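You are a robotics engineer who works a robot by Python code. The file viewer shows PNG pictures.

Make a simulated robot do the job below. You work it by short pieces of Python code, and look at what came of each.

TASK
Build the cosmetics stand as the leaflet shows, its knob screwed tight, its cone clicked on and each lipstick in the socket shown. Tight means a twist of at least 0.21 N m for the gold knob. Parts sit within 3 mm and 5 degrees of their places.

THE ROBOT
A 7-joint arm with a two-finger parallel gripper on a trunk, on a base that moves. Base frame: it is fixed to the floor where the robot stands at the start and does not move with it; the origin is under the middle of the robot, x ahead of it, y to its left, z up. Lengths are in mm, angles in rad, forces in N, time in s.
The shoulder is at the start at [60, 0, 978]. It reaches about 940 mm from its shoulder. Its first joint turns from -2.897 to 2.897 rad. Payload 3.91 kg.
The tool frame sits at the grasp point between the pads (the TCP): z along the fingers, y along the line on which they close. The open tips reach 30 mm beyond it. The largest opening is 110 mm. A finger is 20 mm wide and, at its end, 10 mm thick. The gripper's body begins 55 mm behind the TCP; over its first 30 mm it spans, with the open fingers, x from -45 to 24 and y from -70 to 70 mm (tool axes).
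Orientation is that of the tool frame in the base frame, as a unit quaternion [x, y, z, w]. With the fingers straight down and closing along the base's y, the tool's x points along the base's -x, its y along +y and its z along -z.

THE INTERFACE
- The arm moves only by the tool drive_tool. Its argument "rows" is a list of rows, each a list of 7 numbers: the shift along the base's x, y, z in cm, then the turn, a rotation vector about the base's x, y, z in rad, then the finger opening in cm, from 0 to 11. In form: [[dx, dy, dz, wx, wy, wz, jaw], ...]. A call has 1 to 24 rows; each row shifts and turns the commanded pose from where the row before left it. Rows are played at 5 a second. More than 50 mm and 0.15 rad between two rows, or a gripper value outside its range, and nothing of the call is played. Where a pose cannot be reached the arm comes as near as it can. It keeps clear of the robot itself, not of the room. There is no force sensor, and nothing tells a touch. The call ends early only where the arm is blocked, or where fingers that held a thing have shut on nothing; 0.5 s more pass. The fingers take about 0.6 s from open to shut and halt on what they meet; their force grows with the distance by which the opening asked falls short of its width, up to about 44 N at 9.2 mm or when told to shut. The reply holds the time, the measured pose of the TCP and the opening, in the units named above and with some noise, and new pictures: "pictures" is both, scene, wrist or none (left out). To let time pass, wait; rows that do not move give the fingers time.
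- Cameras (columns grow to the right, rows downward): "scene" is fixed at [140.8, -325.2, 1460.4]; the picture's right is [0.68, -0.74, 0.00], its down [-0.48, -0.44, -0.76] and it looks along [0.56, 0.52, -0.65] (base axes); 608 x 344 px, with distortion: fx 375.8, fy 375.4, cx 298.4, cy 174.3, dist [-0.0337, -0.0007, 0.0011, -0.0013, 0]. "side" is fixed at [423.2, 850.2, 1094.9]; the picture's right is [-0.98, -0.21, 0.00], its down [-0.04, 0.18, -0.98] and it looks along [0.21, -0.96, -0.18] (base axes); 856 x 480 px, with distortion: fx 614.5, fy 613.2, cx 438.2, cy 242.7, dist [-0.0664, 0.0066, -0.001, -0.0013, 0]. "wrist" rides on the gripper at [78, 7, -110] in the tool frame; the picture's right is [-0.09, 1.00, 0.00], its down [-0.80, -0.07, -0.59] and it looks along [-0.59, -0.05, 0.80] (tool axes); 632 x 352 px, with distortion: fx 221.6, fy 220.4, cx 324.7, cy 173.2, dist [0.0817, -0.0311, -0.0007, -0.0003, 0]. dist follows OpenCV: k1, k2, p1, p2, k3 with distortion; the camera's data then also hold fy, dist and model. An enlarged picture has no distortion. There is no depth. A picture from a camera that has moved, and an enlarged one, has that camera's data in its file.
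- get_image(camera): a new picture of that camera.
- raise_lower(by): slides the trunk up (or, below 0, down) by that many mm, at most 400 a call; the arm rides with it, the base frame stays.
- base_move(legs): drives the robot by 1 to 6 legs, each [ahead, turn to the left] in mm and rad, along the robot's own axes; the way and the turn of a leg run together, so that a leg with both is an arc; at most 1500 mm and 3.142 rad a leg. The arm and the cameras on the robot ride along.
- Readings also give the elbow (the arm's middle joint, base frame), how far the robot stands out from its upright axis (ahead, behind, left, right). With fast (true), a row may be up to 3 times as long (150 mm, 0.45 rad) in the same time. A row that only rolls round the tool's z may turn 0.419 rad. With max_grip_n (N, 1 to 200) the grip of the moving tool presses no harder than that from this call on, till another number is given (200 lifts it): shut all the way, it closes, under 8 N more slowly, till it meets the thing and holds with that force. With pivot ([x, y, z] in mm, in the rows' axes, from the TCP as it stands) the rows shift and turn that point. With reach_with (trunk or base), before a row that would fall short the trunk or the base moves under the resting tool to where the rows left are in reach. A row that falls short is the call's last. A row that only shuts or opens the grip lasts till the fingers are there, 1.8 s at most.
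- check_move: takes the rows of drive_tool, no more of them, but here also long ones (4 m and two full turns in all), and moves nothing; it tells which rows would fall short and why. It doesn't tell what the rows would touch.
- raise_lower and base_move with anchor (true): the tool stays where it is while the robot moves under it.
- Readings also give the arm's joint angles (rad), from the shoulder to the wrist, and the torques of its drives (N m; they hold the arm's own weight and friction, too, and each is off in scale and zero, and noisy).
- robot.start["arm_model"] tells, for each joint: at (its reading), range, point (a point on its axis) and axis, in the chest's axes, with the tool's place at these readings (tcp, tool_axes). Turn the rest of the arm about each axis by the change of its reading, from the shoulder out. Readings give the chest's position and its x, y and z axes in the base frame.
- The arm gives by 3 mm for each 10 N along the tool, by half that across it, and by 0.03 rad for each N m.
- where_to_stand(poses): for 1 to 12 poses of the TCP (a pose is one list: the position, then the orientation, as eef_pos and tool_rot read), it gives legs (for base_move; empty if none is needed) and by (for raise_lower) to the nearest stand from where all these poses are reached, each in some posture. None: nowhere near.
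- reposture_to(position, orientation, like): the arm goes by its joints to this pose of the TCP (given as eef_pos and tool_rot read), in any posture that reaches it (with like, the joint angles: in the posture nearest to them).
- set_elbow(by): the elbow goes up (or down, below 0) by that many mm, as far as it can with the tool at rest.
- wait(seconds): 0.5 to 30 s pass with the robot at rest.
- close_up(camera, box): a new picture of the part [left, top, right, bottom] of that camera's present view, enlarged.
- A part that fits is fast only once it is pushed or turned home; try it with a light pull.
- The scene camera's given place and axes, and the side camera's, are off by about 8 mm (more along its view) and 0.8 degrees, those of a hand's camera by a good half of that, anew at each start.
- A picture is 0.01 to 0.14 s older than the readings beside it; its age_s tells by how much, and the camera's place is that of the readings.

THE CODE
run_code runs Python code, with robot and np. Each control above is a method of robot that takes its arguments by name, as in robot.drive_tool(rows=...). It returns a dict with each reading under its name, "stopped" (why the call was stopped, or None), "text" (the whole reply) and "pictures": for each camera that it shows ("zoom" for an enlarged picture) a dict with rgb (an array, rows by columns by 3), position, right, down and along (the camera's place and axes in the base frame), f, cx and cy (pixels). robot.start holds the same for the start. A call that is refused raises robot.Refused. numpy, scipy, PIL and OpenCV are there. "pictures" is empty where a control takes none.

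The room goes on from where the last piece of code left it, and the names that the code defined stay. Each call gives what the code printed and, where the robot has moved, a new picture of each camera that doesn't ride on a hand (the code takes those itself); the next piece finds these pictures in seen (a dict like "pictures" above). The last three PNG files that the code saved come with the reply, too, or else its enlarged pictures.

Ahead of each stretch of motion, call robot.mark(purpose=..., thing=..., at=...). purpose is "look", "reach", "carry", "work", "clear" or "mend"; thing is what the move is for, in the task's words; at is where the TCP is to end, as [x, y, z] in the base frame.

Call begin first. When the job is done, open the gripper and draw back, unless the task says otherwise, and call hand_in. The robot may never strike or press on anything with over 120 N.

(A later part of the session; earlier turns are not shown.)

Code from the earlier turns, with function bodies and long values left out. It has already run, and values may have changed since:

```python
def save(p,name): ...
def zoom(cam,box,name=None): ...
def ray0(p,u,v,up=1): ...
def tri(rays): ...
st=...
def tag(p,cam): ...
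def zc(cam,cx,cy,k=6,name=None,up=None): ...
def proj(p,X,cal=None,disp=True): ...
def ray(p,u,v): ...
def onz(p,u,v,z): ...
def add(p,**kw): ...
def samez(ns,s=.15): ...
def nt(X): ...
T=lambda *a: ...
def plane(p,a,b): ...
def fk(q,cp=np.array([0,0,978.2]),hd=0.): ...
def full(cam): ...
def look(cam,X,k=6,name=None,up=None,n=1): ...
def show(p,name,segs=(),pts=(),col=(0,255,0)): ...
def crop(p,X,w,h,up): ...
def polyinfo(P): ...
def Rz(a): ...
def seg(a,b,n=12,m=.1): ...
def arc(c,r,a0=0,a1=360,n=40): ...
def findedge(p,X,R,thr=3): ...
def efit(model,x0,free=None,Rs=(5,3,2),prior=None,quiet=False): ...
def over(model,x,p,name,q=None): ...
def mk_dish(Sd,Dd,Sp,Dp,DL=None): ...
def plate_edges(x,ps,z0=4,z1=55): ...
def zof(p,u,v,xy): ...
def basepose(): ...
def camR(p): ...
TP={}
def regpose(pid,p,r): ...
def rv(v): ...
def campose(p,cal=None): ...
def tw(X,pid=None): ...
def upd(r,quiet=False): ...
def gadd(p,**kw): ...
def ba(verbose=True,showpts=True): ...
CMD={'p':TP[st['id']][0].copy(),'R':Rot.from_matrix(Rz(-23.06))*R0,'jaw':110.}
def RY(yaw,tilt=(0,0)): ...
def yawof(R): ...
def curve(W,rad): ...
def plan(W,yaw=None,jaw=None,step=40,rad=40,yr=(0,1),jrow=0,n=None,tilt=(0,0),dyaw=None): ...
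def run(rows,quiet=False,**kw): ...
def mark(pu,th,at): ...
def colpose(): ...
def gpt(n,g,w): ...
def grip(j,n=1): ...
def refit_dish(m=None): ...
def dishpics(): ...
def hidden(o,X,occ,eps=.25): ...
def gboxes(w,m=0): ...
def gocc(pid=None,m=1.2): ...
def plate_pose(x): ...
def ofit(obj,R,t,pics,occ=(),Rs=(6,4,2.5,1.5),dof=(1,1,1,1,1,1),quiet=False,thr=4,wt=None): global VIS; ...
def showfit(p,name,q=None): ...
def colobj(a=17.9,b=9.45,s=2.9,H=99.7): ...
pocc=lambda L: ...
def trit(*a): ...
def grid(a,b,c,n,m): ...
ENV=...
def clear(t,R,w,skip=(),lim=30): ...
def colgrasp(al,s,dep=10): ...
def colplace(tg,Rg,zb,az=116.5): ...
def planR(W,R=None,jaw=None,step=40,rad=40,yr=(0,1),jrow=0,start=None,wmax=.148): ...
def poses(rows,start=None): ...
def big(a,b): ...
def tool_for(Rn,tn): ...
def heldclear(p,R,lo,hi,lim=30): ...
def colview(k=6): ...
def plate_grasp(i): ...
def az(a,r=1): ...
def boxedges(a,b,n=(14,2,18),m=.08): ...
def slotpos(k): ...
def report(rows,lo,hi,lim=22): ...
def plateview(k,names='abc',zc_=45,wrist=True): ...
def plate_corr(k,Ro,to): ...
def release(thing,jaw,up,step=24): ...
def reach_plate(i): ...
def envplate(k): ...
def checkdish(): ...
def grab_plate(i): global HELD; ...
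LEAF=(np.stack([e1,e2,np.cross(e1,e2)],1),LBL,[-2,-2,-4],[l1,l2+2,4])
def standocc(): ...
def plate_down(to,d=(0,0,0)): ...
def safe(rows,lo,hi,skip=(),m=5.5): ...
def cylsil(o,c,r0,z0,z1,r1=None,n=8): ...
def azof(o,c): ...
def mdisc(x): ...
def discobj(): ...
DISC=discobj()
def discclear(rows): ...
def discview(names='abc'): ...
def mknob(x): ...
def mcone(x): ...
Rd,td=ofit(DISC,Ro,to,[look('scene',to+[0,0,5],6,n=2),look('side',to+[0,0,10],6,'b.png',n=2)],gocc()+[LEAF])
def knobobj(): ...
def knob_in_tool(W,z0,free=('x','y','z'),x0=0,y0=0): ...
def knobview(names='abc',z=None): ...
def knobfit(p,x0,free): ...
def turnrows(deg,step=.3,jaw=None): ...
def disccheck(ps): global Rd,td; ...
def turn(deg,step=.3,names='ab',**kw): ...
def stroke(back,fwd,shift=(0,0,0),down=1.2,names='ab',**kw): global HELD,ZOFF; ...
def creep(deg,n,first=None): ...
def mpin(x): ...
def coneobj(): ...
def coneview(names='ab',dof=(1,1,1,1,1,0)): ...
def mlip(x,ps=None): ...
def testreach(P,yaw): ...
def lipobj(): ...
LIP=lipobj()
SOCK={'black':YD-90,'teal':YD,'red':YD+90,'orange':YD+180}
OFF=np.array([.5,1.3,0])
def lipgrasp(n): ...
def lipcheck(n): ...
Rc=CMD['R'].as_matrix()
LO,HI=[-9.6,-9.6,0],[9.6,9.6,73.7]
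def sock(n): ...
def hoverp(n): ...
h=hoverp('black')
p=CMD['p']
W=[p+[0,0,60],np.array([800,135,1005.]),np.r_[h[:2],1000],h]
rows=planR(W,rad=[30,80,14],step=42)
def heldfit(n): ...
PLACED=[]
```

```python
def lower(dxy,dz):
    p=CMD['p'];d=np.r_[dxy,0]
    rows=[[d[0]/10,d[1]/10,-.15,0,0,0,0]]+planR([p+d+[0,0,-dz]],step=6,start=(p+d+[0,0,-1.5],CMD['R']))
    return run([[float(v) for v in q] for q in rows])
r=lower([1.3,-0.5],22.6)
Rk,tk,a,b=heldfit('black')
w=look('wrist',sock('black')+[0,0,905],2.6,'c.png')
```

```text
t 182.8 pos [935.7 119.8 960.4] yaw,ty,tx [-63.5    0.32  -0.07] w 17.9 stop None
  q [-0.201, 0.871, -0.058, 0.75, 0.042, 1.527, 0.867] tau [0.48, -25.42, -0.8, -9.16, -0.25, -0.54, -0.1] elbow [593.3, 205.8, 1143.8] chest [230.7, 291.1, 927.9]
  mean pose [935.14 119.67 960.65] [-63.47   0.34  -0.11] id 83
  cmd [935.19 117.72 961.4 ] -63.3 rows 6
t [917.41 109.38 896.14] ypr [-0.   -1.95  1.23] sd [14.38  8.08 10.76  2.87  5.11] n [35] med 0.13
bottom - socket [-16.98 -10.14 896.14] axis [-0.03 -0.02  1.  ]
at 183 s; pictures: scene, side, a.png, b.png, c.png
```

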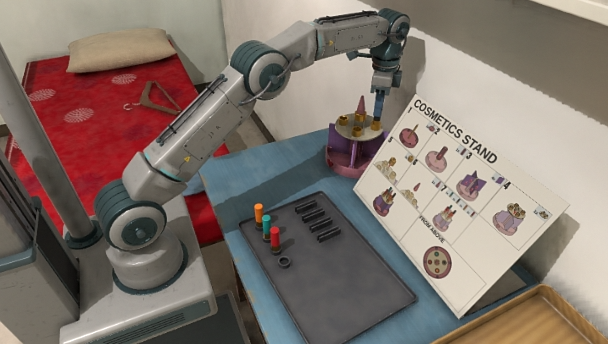

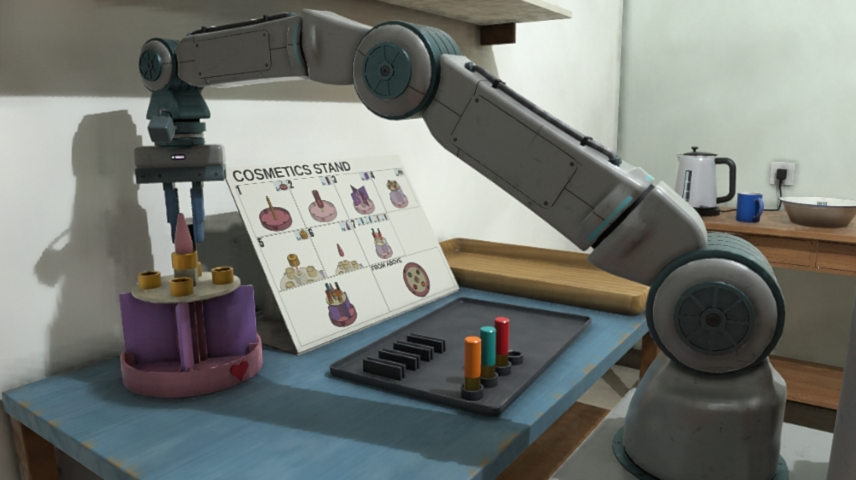

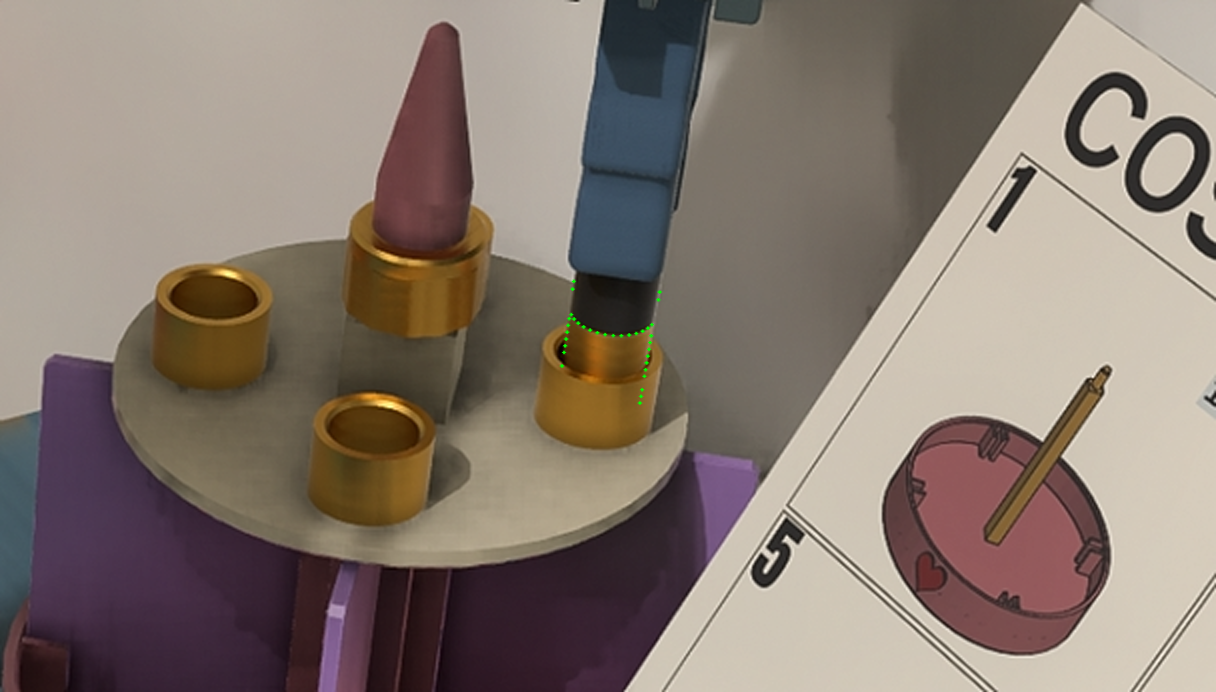

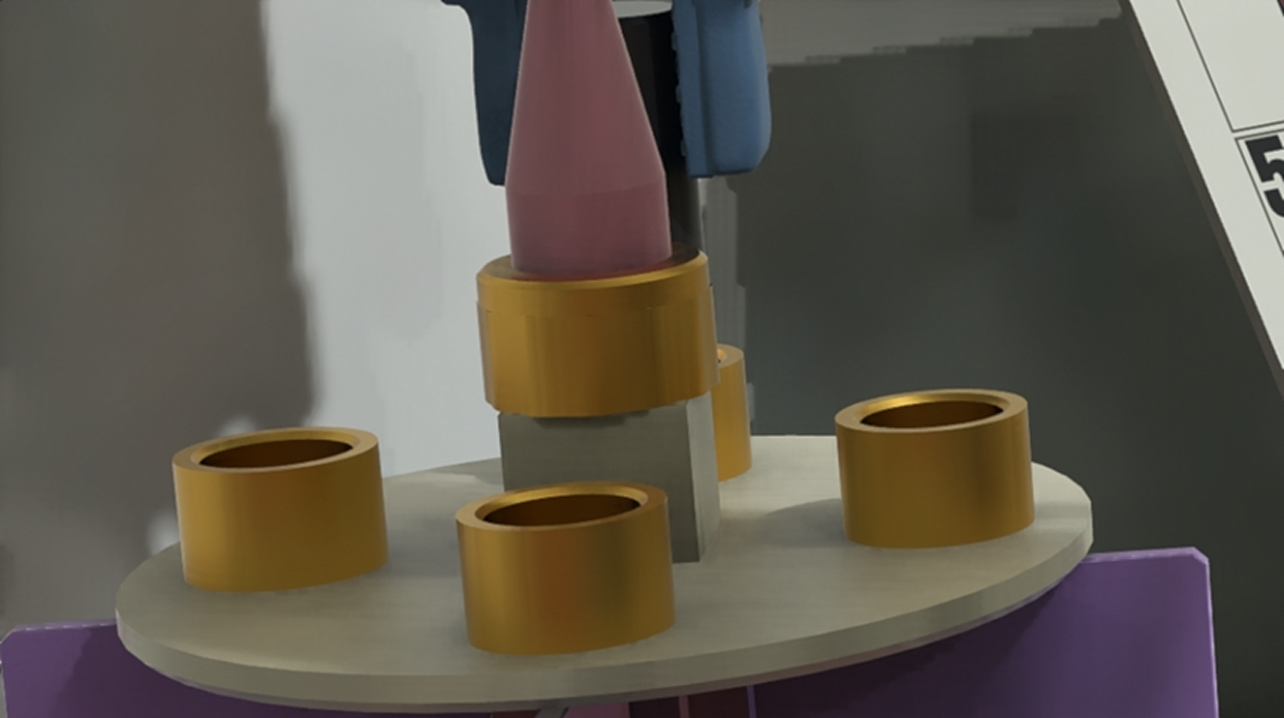

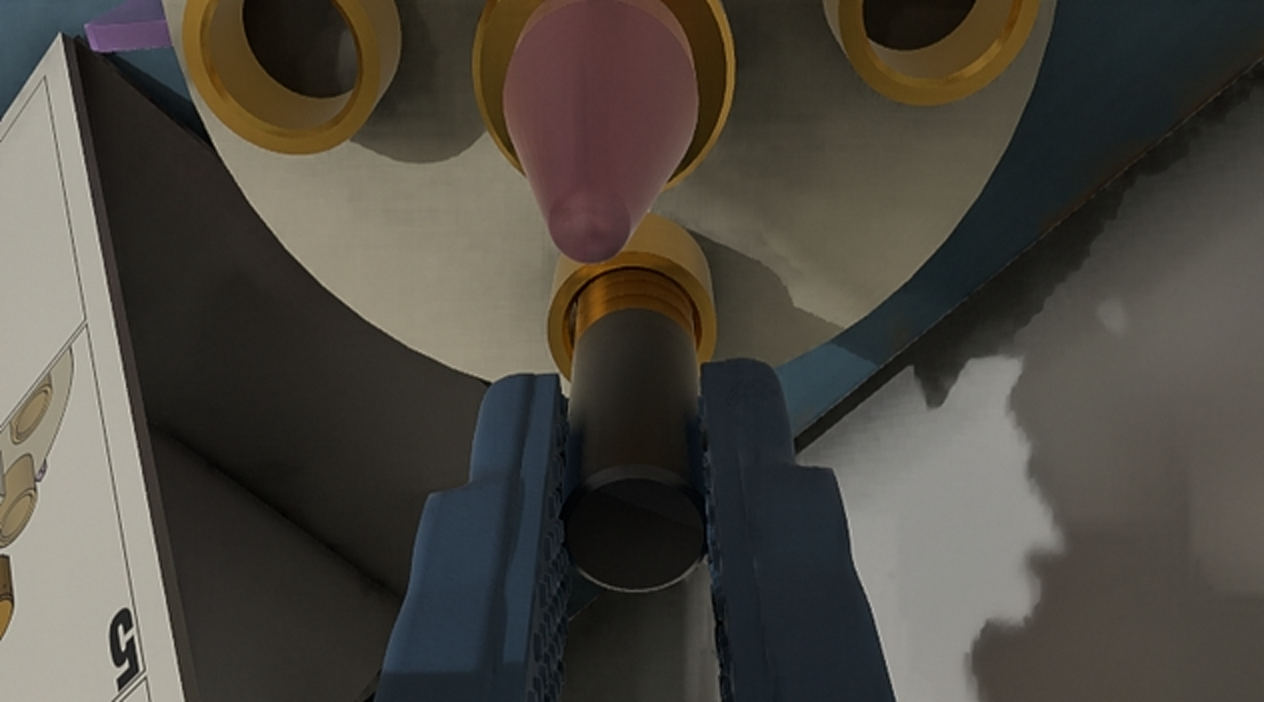

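```python
def lipcloud(c,z0):
    return np.array([[c[0]+9.6*np.cos(t),c[1]+9.6*np.sin(t),z] for t in np.linspace(0,2*np.pi,24,endpoint=False) for z in np.linspace(z0,z0+73.7,26)]+[[c[0],c[1],z0+73.7]])
ENV['black']=lipcloud(sock('black'),881.9);PLACED.append('black')
g=lipgrasp('teal')-np.array(OFF)
p=CMD['p'].copy();e=p+[0,0,38]
CMD['jaw']=32
r1=grip(32)+planR([e],step=24)
r2=planR([np.array([840,115,1003.]),g+[0,0,62],g],rad=[60,34],step=45,start=(e,CMD['R']))
for (pp,R) in poses(r1+r2): print(pp.round(1),clear(pp,R,32,lim=20))
print(robot.check_move(rows=r1+r2)['text'])
```

```text
[935.2 117.7 961.4] {'wall': ('wrist', 16.5), 'black': ('tip+', 6.3)}
[935.2 117.7 980.4] {'wall': ('wrist', 16.5), 'black': ('tip+', 6.3)}
[935.2 117.7 999.4] {'wall': ('wrist', 16.5), 'black': ('tip+', 15.2)}
[930.8 117.6 999.6] {'black': ('tip+', 14.2)}
[ 913.3  117.1 1000.2] {'black': ('tip+', 14.6)}
[ 882.8  116.3 1001. ] {}
[843.2 115.9 998.4] {}
[800.8 116.5 990.6] {}
[759.5 117.8 978.6] {}
[718.3 119.3 966.2] {}
[677.  120.7 953.7] {}
[635.8 122.2 941.2] {}
[594.6 123.7 928.7] {}
[553.4 125.1 916.3] {}
[521.5 126.2 894.5] {}
[516.2 126.4 864.9] {'orange': ('tip+', 10.9), 'teal': ('tip+', 5.7), 'red': ('tip-', 9.7)}
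[516.2 126.4 847.4] {'orange': ('tip+', 10.9), 'teal': ('tip+', 5.7), 'red': ('tip-', 9.7)}
[516.2 126.4 843. ] {'orange': ('fing+', 9.8), 'teal': ('tip+', 5.7), 'red': ('fing-', 8.5)}
every row is in reach
at 183 s; pictures: scene, side
```

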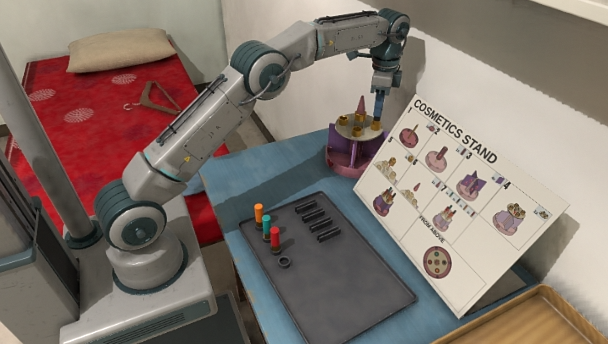

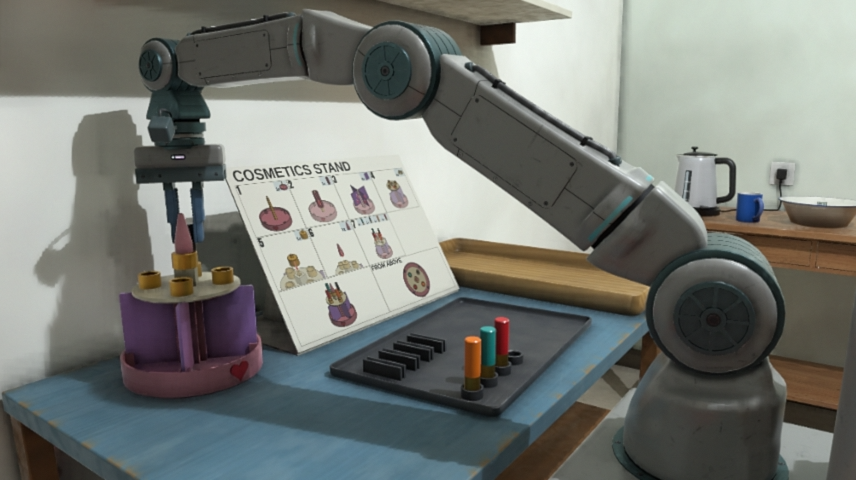

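```python
release('black lipstick',32,38)
mark('reach','teal lipstick',lipgrasp('teal'))
rows=planR([np.array([840,120,1003.]),g+[0,0,76],g],rad=[60,36],step=45)
safe(rows,None,None,m=5)
r=run(rows)
d=lipcheck('teal');print(d)
def placedfit(n,save_=True):
    X=sock(n)+[0,0,915];a=look('scene',X,6,n=2);b=look('side',X,6,n=2)
    occ=gocc()+[LEAF,(np.eye(3),td,[-16,-16,0],[16,16,55]),(np.eye(3),td,[-9,-9,55],[9,9,100])]+[(np.eye(3),sock(m)+[0,0,881.9],[-10,-10,0],[10,10,74]) for m in PLACED if m!=n]+[(np.eye(3),sock(m)+[0,0,881.9],[-12,-12,0],[12,12,18]) for m in SOCK]
    Rk,tk=ofit(LIP,np.eye(3),sock(n)+[0,0,881.9],[a,b],occ,dof=(1,1,1,1,1,0))
    print(n,'bottom - socket',(tk-sock(n)).round(2),'tilt',np.degrees(np.arccos(Rk[2,2])).round(2))
    if save_: showfit(a,'b.png');showfit(b,'c.png')
    return a,b
a,b=placedfit('black')
```

```text
15 {'g:wall': 20.6, 'g:black': 14.2, 'g:cone': 20.0, 'g:teal': 5.7, 'g:orange': 9.8, 'g:red': 8.5} every row is in reach
t 187.6 pos [518.  128.  841.3] yaw,ty,tx [-63.5    0.32  -0.07] w 31.8 stop None
  q [-0.049, -0.005, -0.19, 2.525, -0.009, 0.625, 0.574] tau [0.08, -7.55, 0.32, -6.3, -0.01, 0.11, -0.03] elbow [317.2, 245.9, 1311.1] chest [231.0, 290.9, 927.9]
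  mean pose [517.17 127.54 841.28] [-63.55   0.32  -0.05] id 85
  cmd [516.17 126.42 843.  ] -63.3 rows 15
t [517.   127.77 764.3 ] ypr [ 0.  0. -0.] sd [0.09 0.12] n [65] med 0.29
in tool [ 0.26  0.04 16.98]
[ -0.18   0.23 -16.98]
t [934.97 119.59 882.06] ypr [-0.    0.07  0.06] sd [0.57 0.41 0.14 0.44 0.59] n [68, 13] med 0.07
black bottom - socket [  0.58   0.07 882.06] tilt 0.09
at 188 s; pictures: scene, side, a.png, b.png, c.png
```

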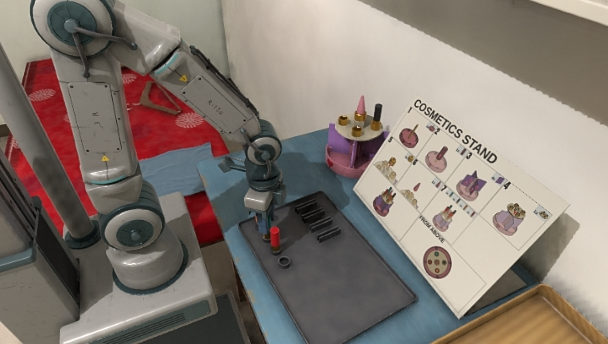

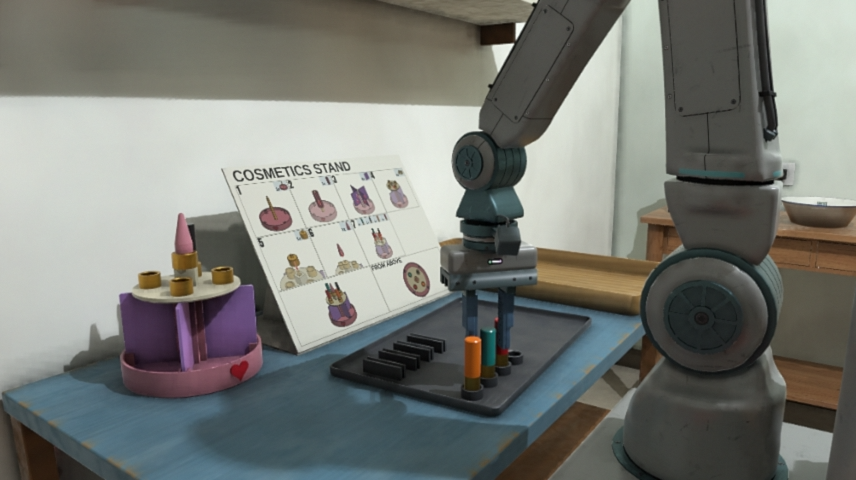

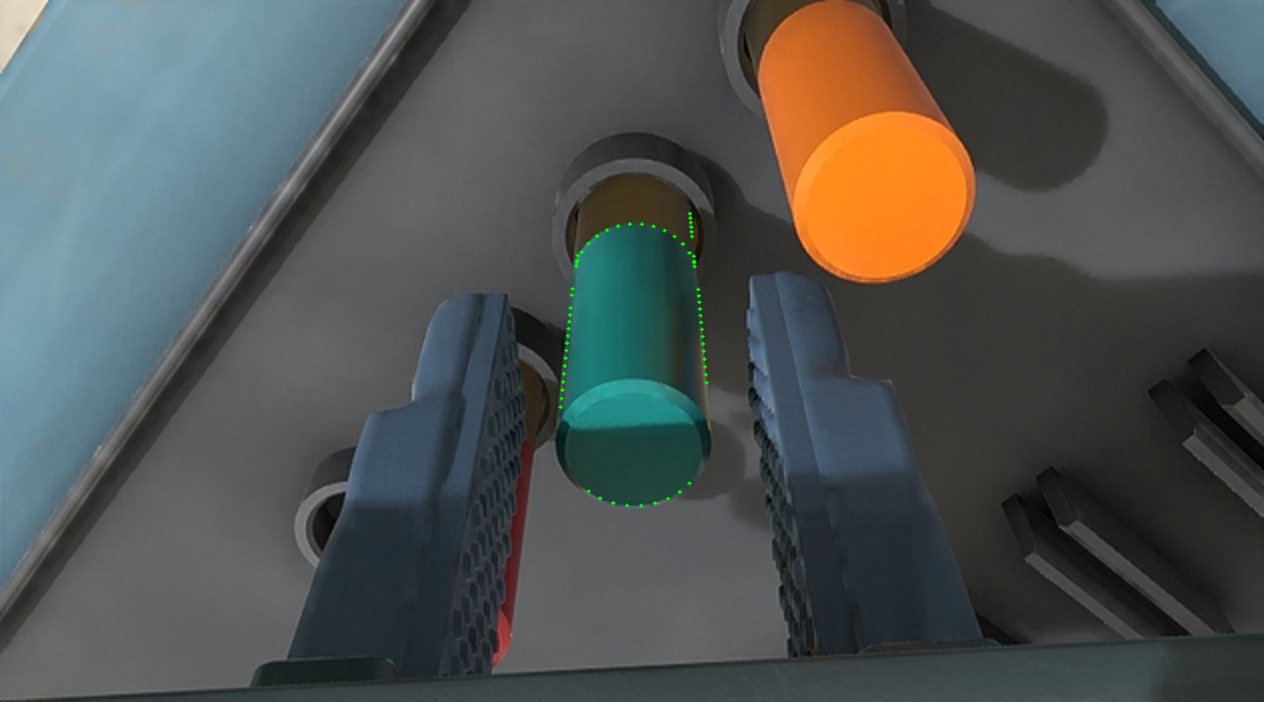

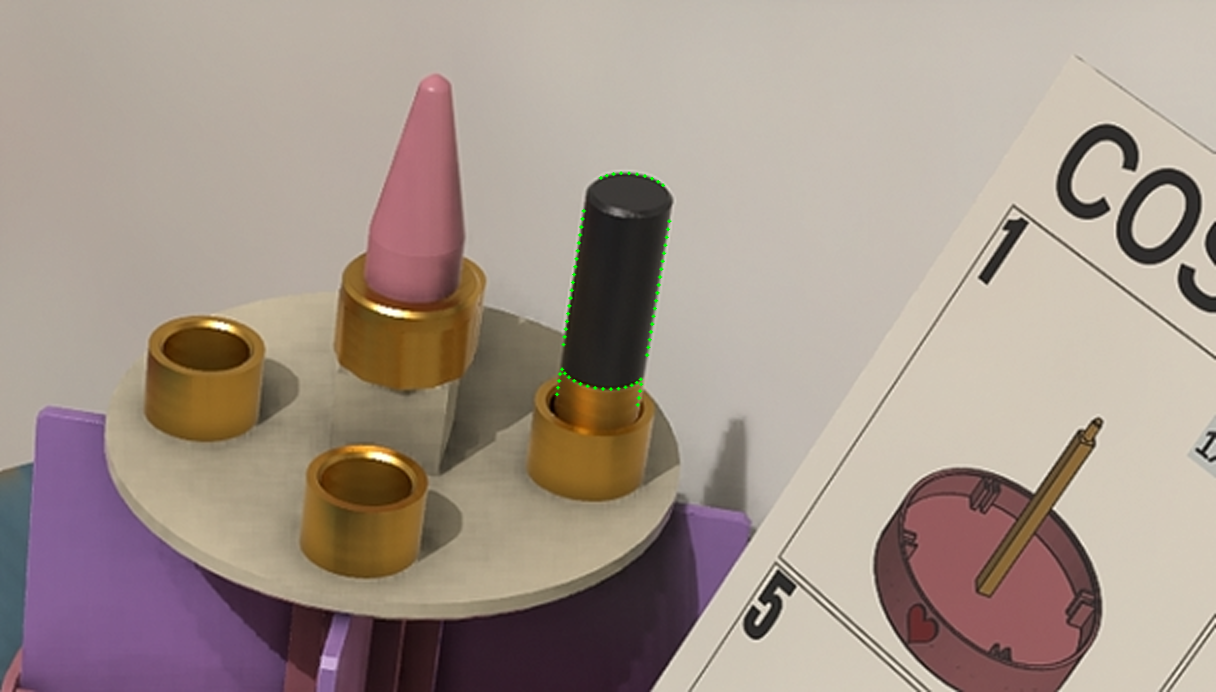

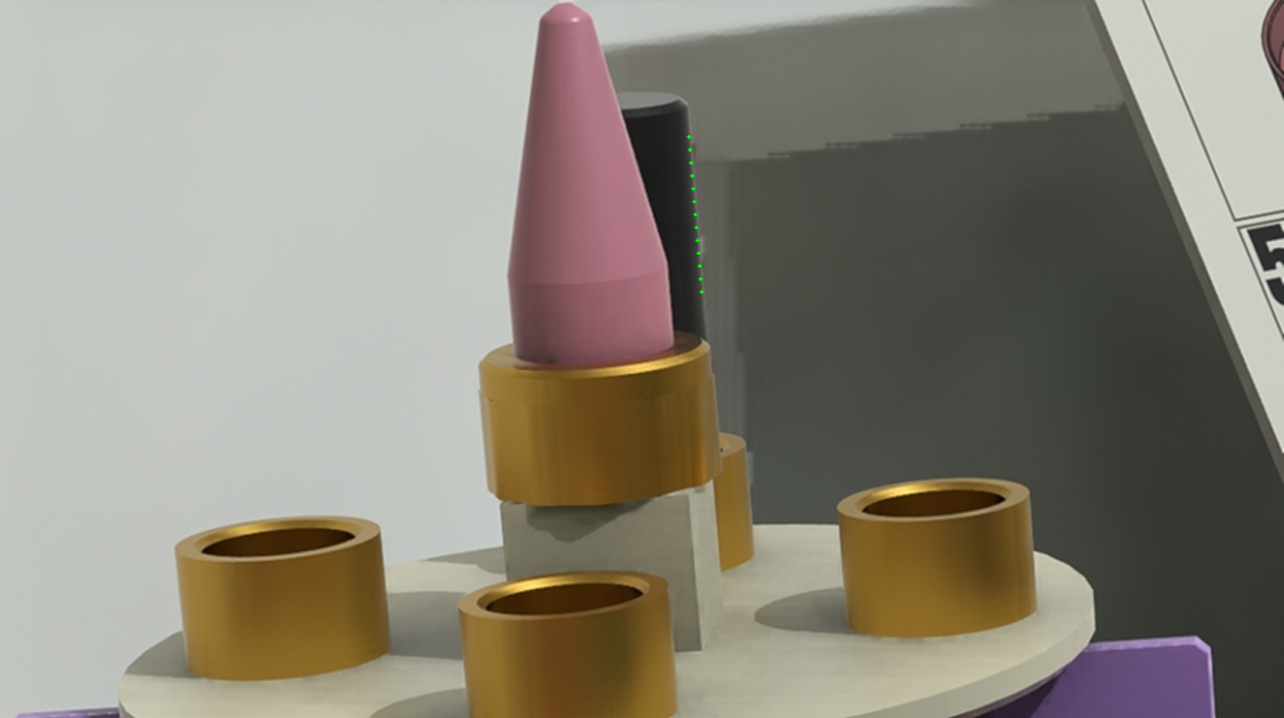

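```python
ENV.pop('teal')
HELD=(Rc.T@np.eye(3), Rc.T@np.array([0,0,-78.5]))
OFF2=np.array([0.0,1.8,0])
def hoverp(n): return sock(n)+[0,0,984]-OFF2
h=hoverp('teal');p=CMD['p'];c=np.r_[td[:2],0]
W=[p+[0,0,62],np.array([790,205,998.]),np.array([925,222,998.]),np.r_[h[:2],996],h]
rows=planR(W,rad=[30,70,30,10],step=40)
for (pp,R) in poses(rows): print(pp.round(1),clear(pp,R,19,lim=25),heldclear(pp,R,LO,HI,25))
print(robot.check_move(rows=rows)['text'])
print(clear(h-[0,0,23],Rc,29,lim=40))
```

```text
[516.2 126.4 845.9] {'orange': ('fing+', 11.1), 'red': ('fing-', 10.1)} {'orange': 21.9, 'red': 20.2}
[516.2 126.4 857.5] {'orange': ('tip+', 13.2), 'red': ('tip-', 11.3)} {'orange': 21.9, 'red': 20.2}
[516.3 126.5 878.7] {'orange': ('tip+', 17.2), 'red': ('tip-', 15.9)} {'orange': 21.9, 'red': 20.3}
[527.5 129.7 905. ] {} {'orange': 18.5}
[558.3 138.5 919.3] {} {'orange': 17.8}
[593.1 148.5 931.1] {} {}
[627.9 158.5 942.9] {} {}
[662.7 168.5 954.8] {} {}
[697.5 178.5 966.6] {} {}
[732.4 188.4 978.4] {} {}
[768.1 197.5 988.1] {} {}
[804.8 205.3 994.6] {} {}
[842.3 211.4 997.7] {} {}
[880.  216.3 998. ] {} {'disc': 19.5}
[915.2 217.6 997.9] {} {'disc': 19.4}
[939.3 201.7 997. ] {'cone': ('tip-', 20.3)} {'disc': 18.5, 'knob': 20.0, 'cone': 24.1}
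[951.5 184.5 995.8] {'cone': ('tip-', 18.5)} {'disc': 17.3, 'knob': 16.1, 'cone': 20.1}
[955.  179.4 986.9] {'wall': ('wrist', 22.5), 'cone': ('fing-', 16.3)} {'disc': 8.4, 'knob': 17.4, 'cone': 21.7}
[955.  179.4 984. ] {'wall': ('wrist', 22.5), 'cone': ('fing-', 15.5)} {'disc': 5.5, 'knob': 17.4, 'cone': 21.7}
every row is in reach
{'post': ('tip-', 24.0), 'wall': ('wrist', 22.5), 'disc': ('tip+', 31.0), 'knob': ('tip-', 7.3), 'cone': ('fing-', 6.3), 'black': ('fing-', 26.1)}
at 188 s; pictures: scene, side
```

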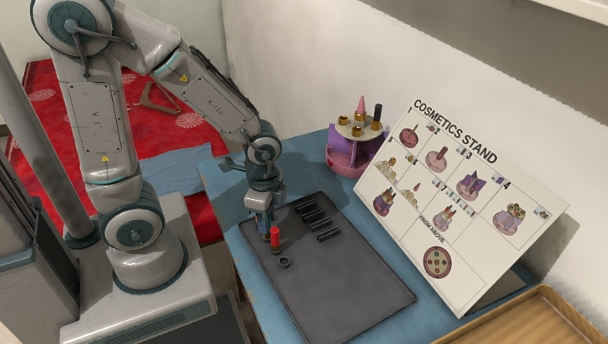

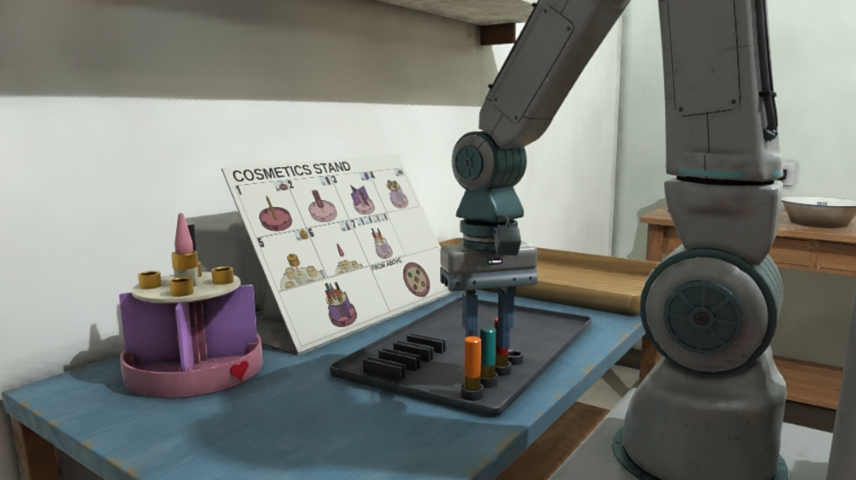

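```python
r=run(grip(0),True);print(st['w'],TP[st['id']][0])
assert 14<st['w']<21
DZ=TP[st['id']][0][2]-764.3
mark('carry','teal lipstick',sock('teal')+[0,0,881.9+DZ])
rows=planR(W,rad=[30,70,30,10],step=40)
r=run(rows+grip(0));print(st['w'])
def heldfit(n):
    t,R=TP[st['id']];X=t-[0,0,55]
    a=look('scene',X,6,n=2);b=look('side',X,6,n=2)
    occ=gocc()+[LEAF,(np.eye(3),td,[-15,-15,0],[15,15,51]),(np.eye(3),td,[-10,-10,51],[10,10,80]),(np.eye(3),td,[-6,-6,80],[6,6,102])]+[(np.eye(3),sock(m)+[0,0,881.9],[-9,-9,0],[9,9,74]) for m in PLACED]+[(np.eye(3),sock(m)+[0,0,881.9],[-12,-12,0],[12,12,18]) for m in SOCK]
    Rk,tk=ofit(LIP,np.eye(3),t-[0,0,DZ],[a,b],occ,dof=(1,1,1,1,1,0))
    print('bottom - socket',(tk-sock(n)).round(2),'axis',(Rk[:,2]*57.3).round(2),' TCP - socket',(t-sock(n)).round(2))
    showfit(a,'a.png');showfit(b,'b.png');return Rk,tk,a,b
Rk,tk,a,b=heldfit('teal')
w=look('wrist',sock('teal')+[0,0,905],2.6,'c.png')
```

```text
17.9 [517.12 127.62 841.4 ]
t 192.3 pos [955.6 180.7 981.2] yaw,ty,tx [-63.6    0.32  -0.07] w 17.9 stop None
  q [-0.278, 0.946, -0.016, 0.538, 0.01, 1.663, 0.977] tau [-0.64, -26.82, 0.11, -8.65, -0.02, 0.05, -0.05] elbow [613.3, 226.2, 1117.5] chest [231.1, 290.3, 927.8]
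  mean pose [955.71 181.32 981.97] [-63.59   0.34  -0.09] id 87
  cmd [955.03 179.41 984.  ] -63.3 rows 20
17.9
t [955.53 179.84 905.19] ypr [-0.    0.43 -0.79] sd [0.21 0.22 0.14 0.67 0.56] n [16, 44] med 0.15
bottom - socket [  0.5   -1.38 905.19] axis [ 0.43  0.79 57.29]  TCP - socket [  0.68   0.11 981.97]
at 192 s; pictures: scene, side, a.png, b.png, c.png
```

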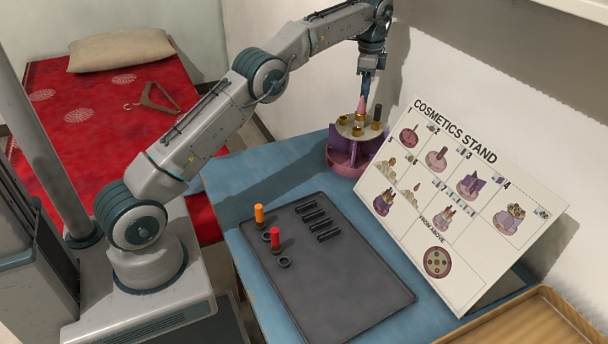

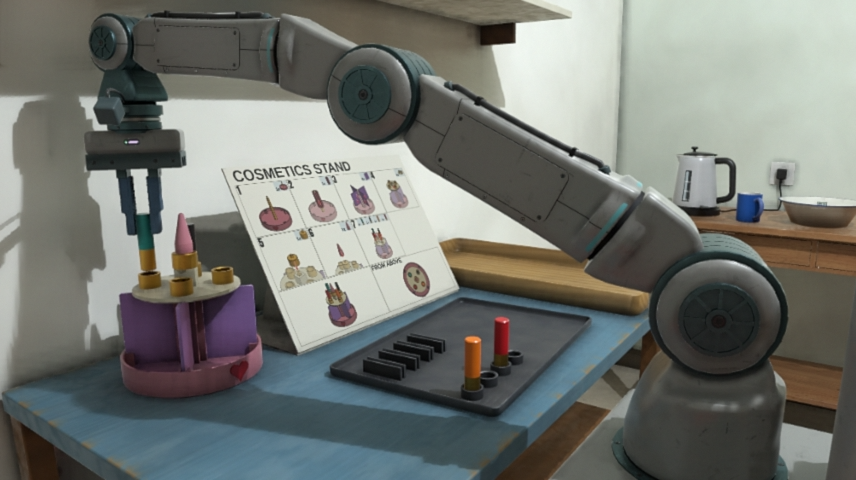

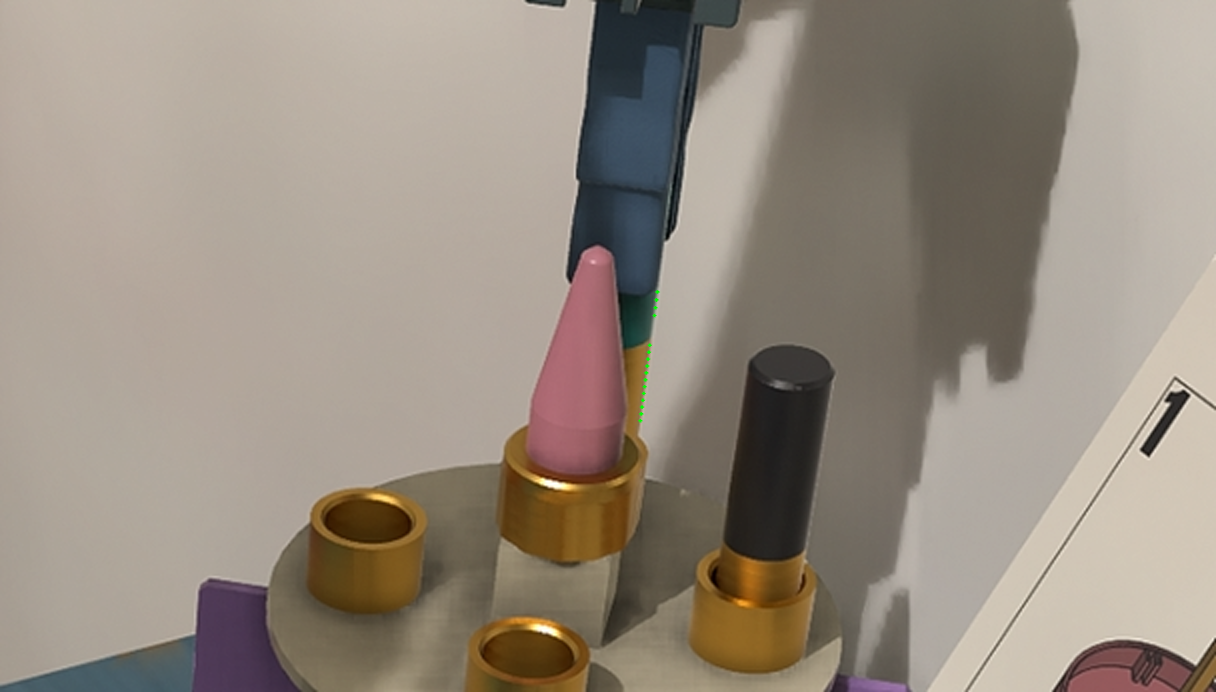

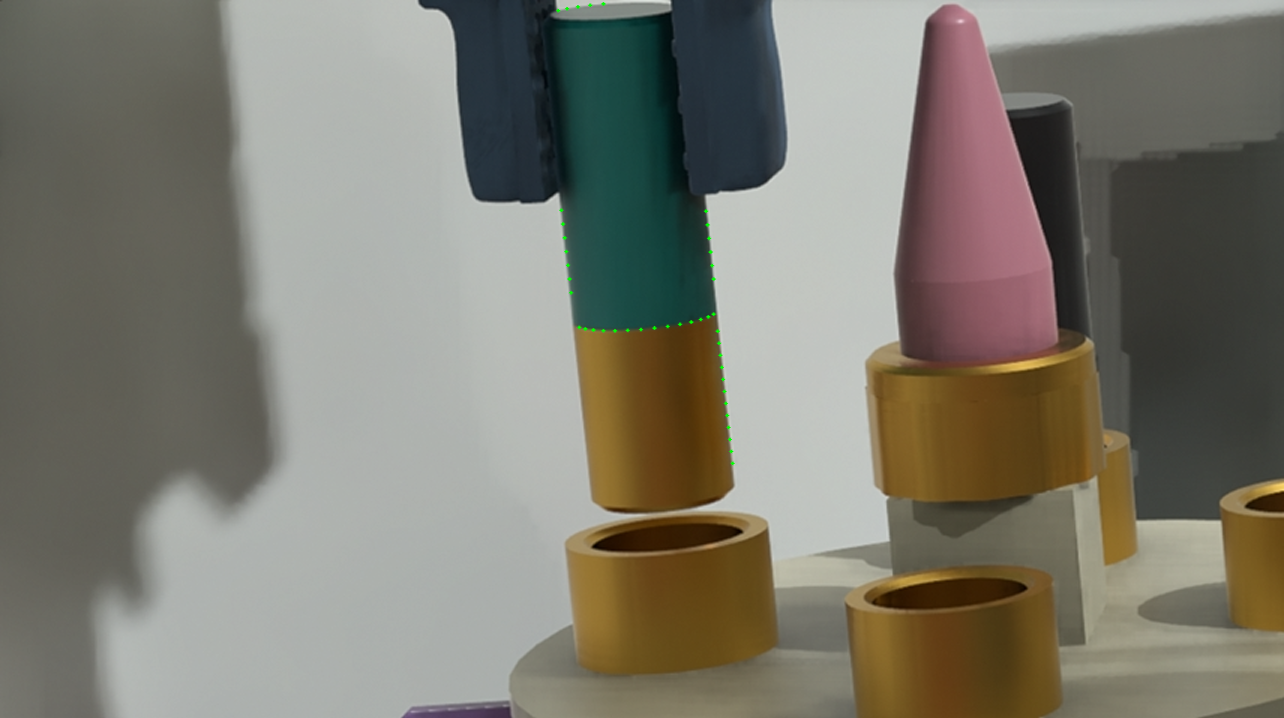

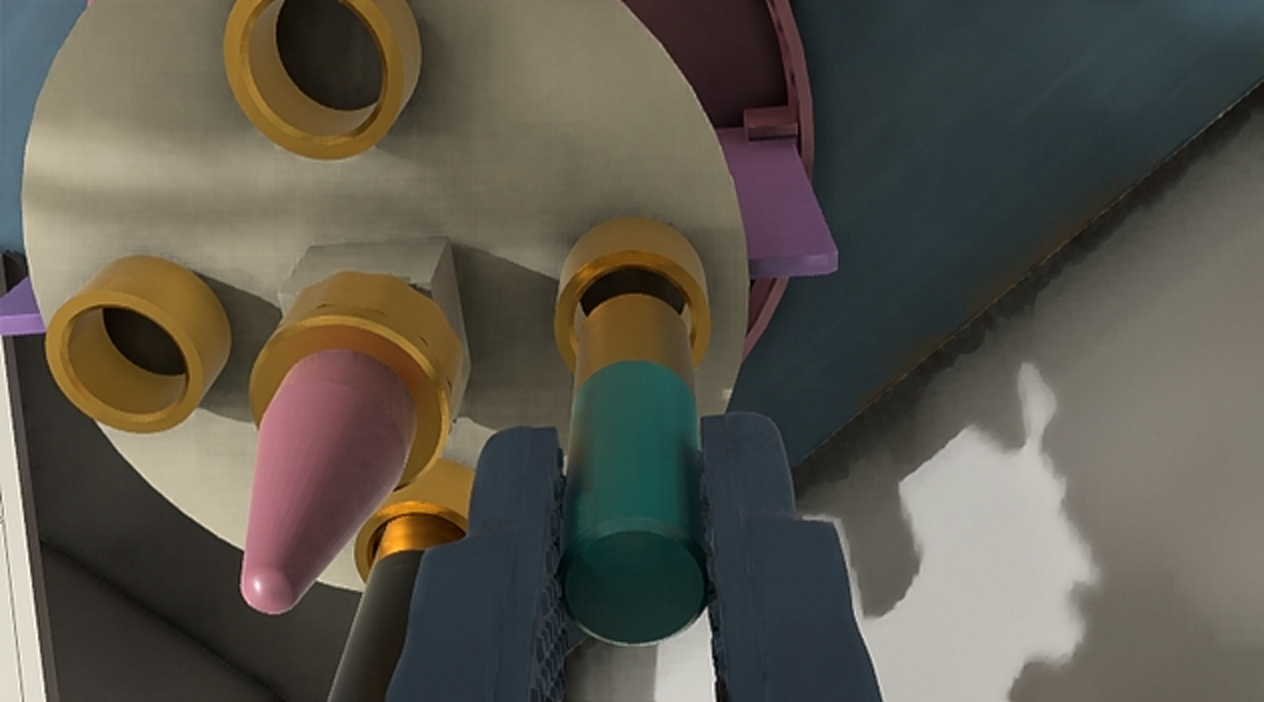

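```python
def wristrel(n,w,zb):
    t,R=TP[st['id']]
    cone=[(np.eye(3),td,[-16,-16,29],[16,16,51]),(np.eye(3),td,[-11,-11,51],[11,11,80]),(np.eye(3),td,[-7,-7,80],[7,7,102])]
    pl=[(np.eye(3),sock(m)+[0,0,881.9],[-10,-10,0],[10,10,74]) for m in PLACED]
    _,tl=ofit(LIP,np.eye(3),np.r_[t[:2],zb],[w],gocc()+cone+pl,dof=(1,1,0,0,0,0))
    _,tq=ofit(DISC,Rd,td,[w],gocc()+cone+pl+[(np.eye(3),tl,[-10,-10,0],[10,10,74])],dof=(1,1,0,0,0,1),Rs=(5,3,1.5))
    s=np.r_[tq[:2],0]+_@(Rd.T@az(SOCK[n],46))
    print('wrist: lip - socket',(tl-s).round(2));return (tl-s)[:2]
wristrel('teal',w,905.19)
Rk2,tk2=ofit(LIP,np.eye(3),tk,[a,b],gocc()+[(np.eye(3),td,[-15,-15,0],[15,15,51]),(np.eye(3),td,[-10,-10,51],[10,10,80]),(np.eye(3),td,[-6,-6,80],[6,6,102])],dof=(1,1,1,0,0,0));print(tk2-sock('teal'))
```

```text
t [955.47 181.74 905.19] ypr [ 0.  0. -0.] sd [0.1  0.15] n [35] med 0.23
t [913.48 161.71 876.72] ypr [26.47 -0.04 -0.13] sd [0.06 0.08 0.1 ] n [138] med 0.23
wrist: lip - socket [  0.79  -0.43 905.19]
t [956.11 180.32 905.12] ypr [ 0.  0. -0.] sd [0.18 0.15 0.08] n [17, 43] med 0.17
[  1.08  -0.9  905.12]
at 192 s; pictures: none, as the robot has not moved
```

```python
r=lower([-0.8,0.8],23.7)
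print('bottom',TP[st['id']][0][2]-DZ)
a=look('scene',sock('teal')+[0,0,915],6,'a.png');b=look('side',sock('teal')+[0,0,925],6,'b.png')
w=look('wrist',sock('teal')+[0,0,905],2.6,'c.png')
```

```text
t 193.8 pos [955.9 182.2 960.2] yaw,ty,tx [-63.6    0.16  -0.04] w 17.9 stop None
  q [-0.281, 0.92, -0.016, 0.654, 0.01, 1.573, 0.977] tau [-0.42, -25.06, 0.05, -8.49, 0.02, -0.08, -0.03] elbow [607.4, 226.5, 1127.2] chest [230.9, 290.3, 927.8]
  mean pose [955.63 182.72 960.36] [-63.56   0.21  -0.07] id 88
  cmd [954.23 180.21 960.3 ] -63.3 rows 6
bottom 883.2595140793742
at 194 s; pictures: scene, side, a.png, b.png, c.png
```

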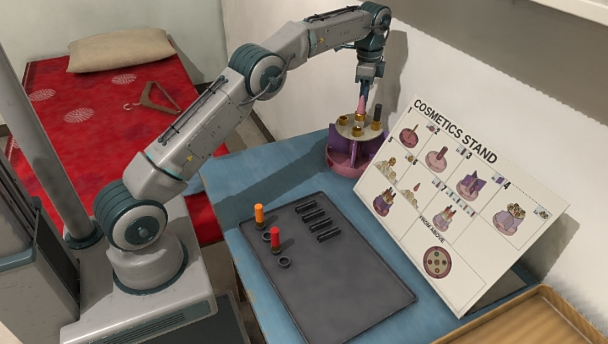

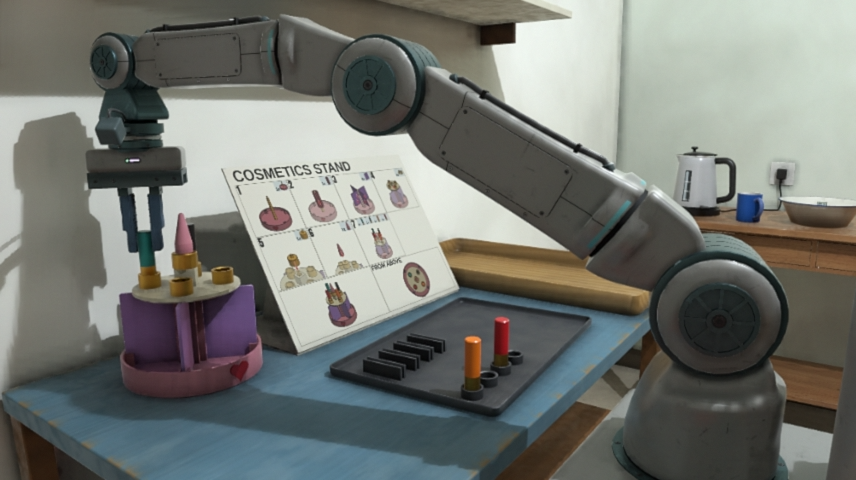

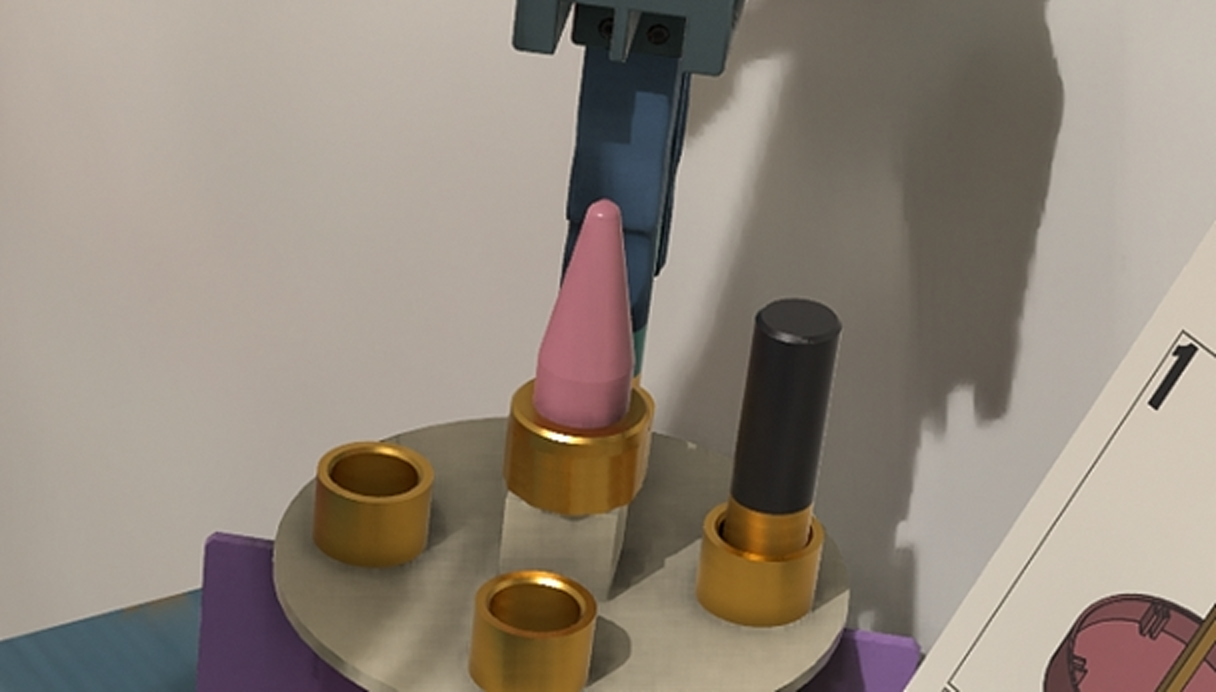

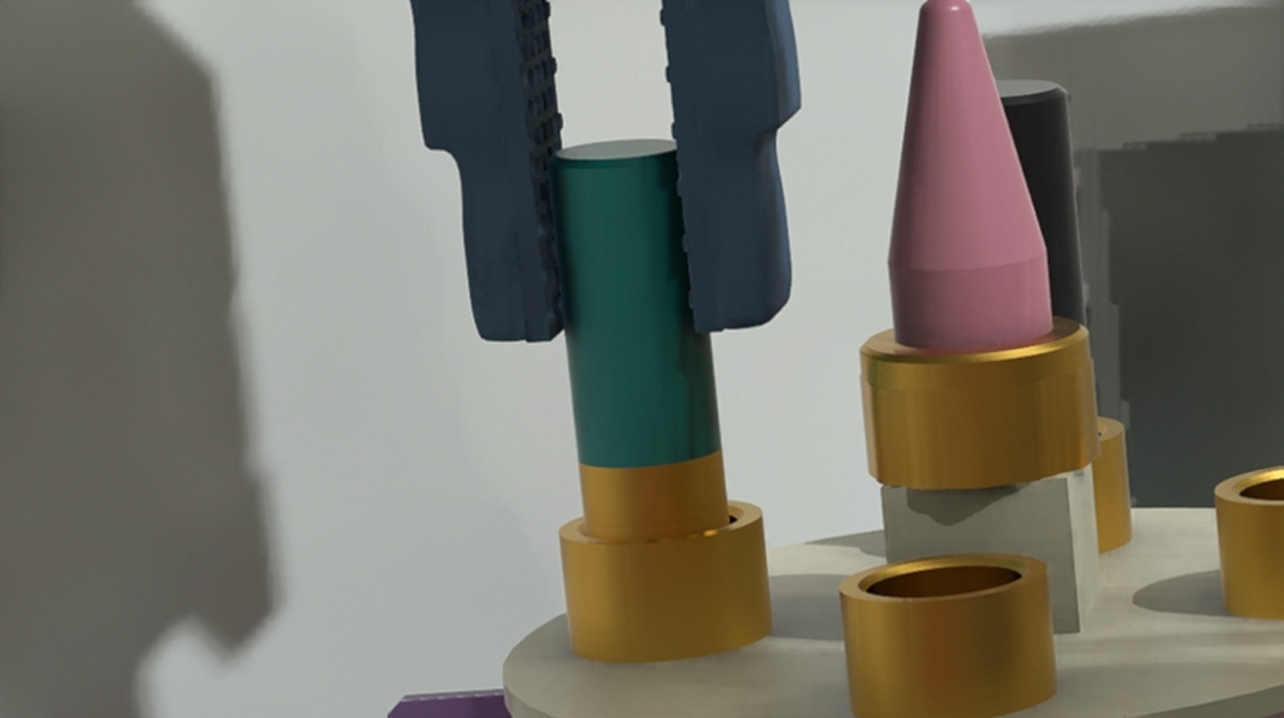

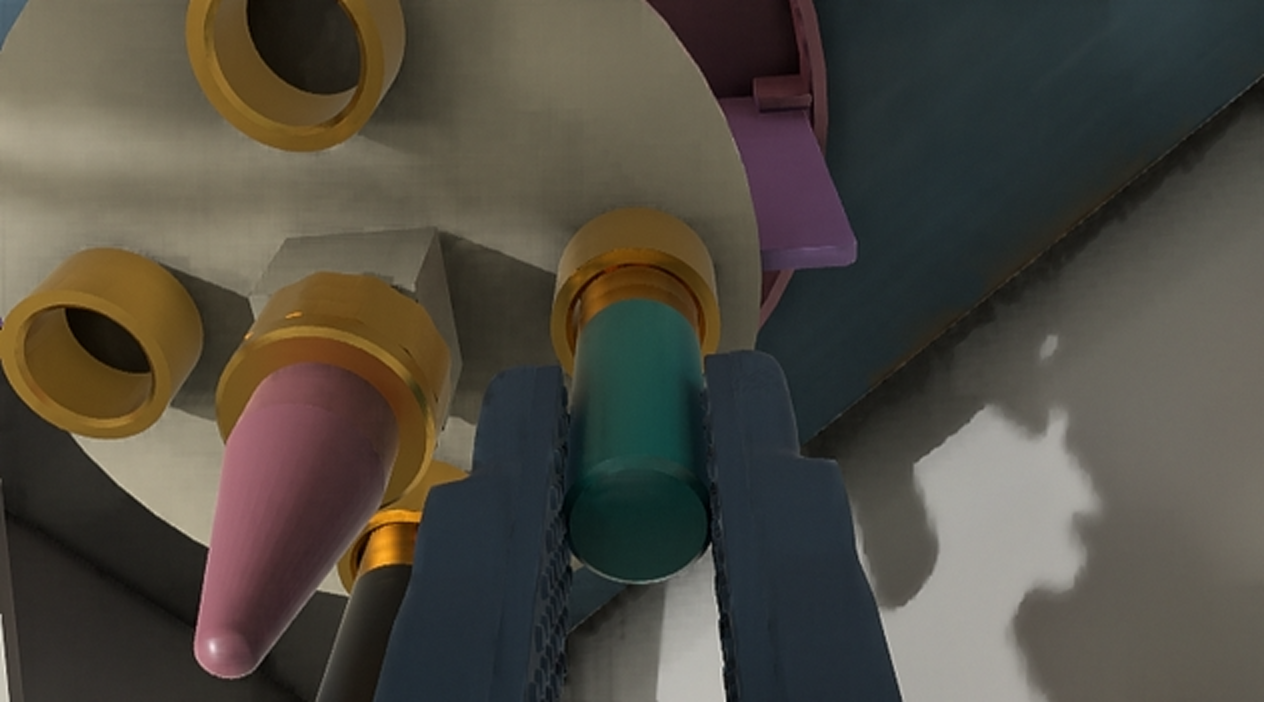

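```python
ENV['teal']=lipcloud(sock('teal'),881.9);PLACED.append('teal')
g=lipgrasp('red')-np.array(OFF)
p=CMD['p'].copy();e=p+[0,0,38]
def dry(rows,lim=22,held=False,w=None):
    for (pp,R),q in zip(poses(rows),rows): print(pp.round(1),clear(pp,R,w or q[6]*10,lim=lim),heldclear(pp,R,LO,HI,lim) if held else '')
    print(len(rows),robot.check_move(rows=rows[:24])['text'])
r1=grip(29)+planR([e],step=24,jaw=29)
W2=[np.array([922,215,1004.]),np.array([800,195,1004.]),g+[0,0,76],g]
r2=planR(W2,rad=[35,60,36],step=45,start=(e,CMD['R']),jaw=32)
dry(r1+r2)
```

```text
[954.2 180.2 960.3] {'knob': ('tip-', 6.6), 'cone': ('fing-', 5.9), 'teal': ('tip+', 3.8)} 
[954.2 180.2 979.3] {'knob': ('tip-', 21.3), 'cone': ('fing-', 9.3), 'teal': ('tip+', 3.8)} 
[954.2 180.2 998.3] {'cone': ('tip-', 14.7), 'teal': ('tip+', 13.2)} 
[951.7 183.  998.8] {'cone': ('tip-', 12.2), 'teal': ('tip+', 13.8)} 
[ 941.1  193.9 1000.6] {'cone': ('tip-', 10.0), 'teal': ('tip+', 15.1)} 
[ 917.9  207.6 1003. ] {} 
[ 881.3  208.3 1004. ] {} 
[ 839.2  201.1 1003.5] {} 
[796.8 191.3 999.5] {} 
[755.8 178.7 991.2] {} 
[716.1 164.3 980. ] {} 
[676.5 149.8 968.6] {} 
[636.8 135.3 957.3] {} 
[597.2 120.8 945.9] {} 
[557.6 106.4 934.6] {} 
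[519.8  92.5 920.7] {} 
[503.6  86.6 889.4] {} 
[503.2  86.5 862.1] {'red': ('tip+', 5.6)} 
[503.2  86.5 846.8] {'red': ('tip+', 5.6)} 
[503.2  86.5 843. ] {'red': ('tip+', 5.6)} 
20 every row is in reach
at 194 s; pictures: scene, side
```

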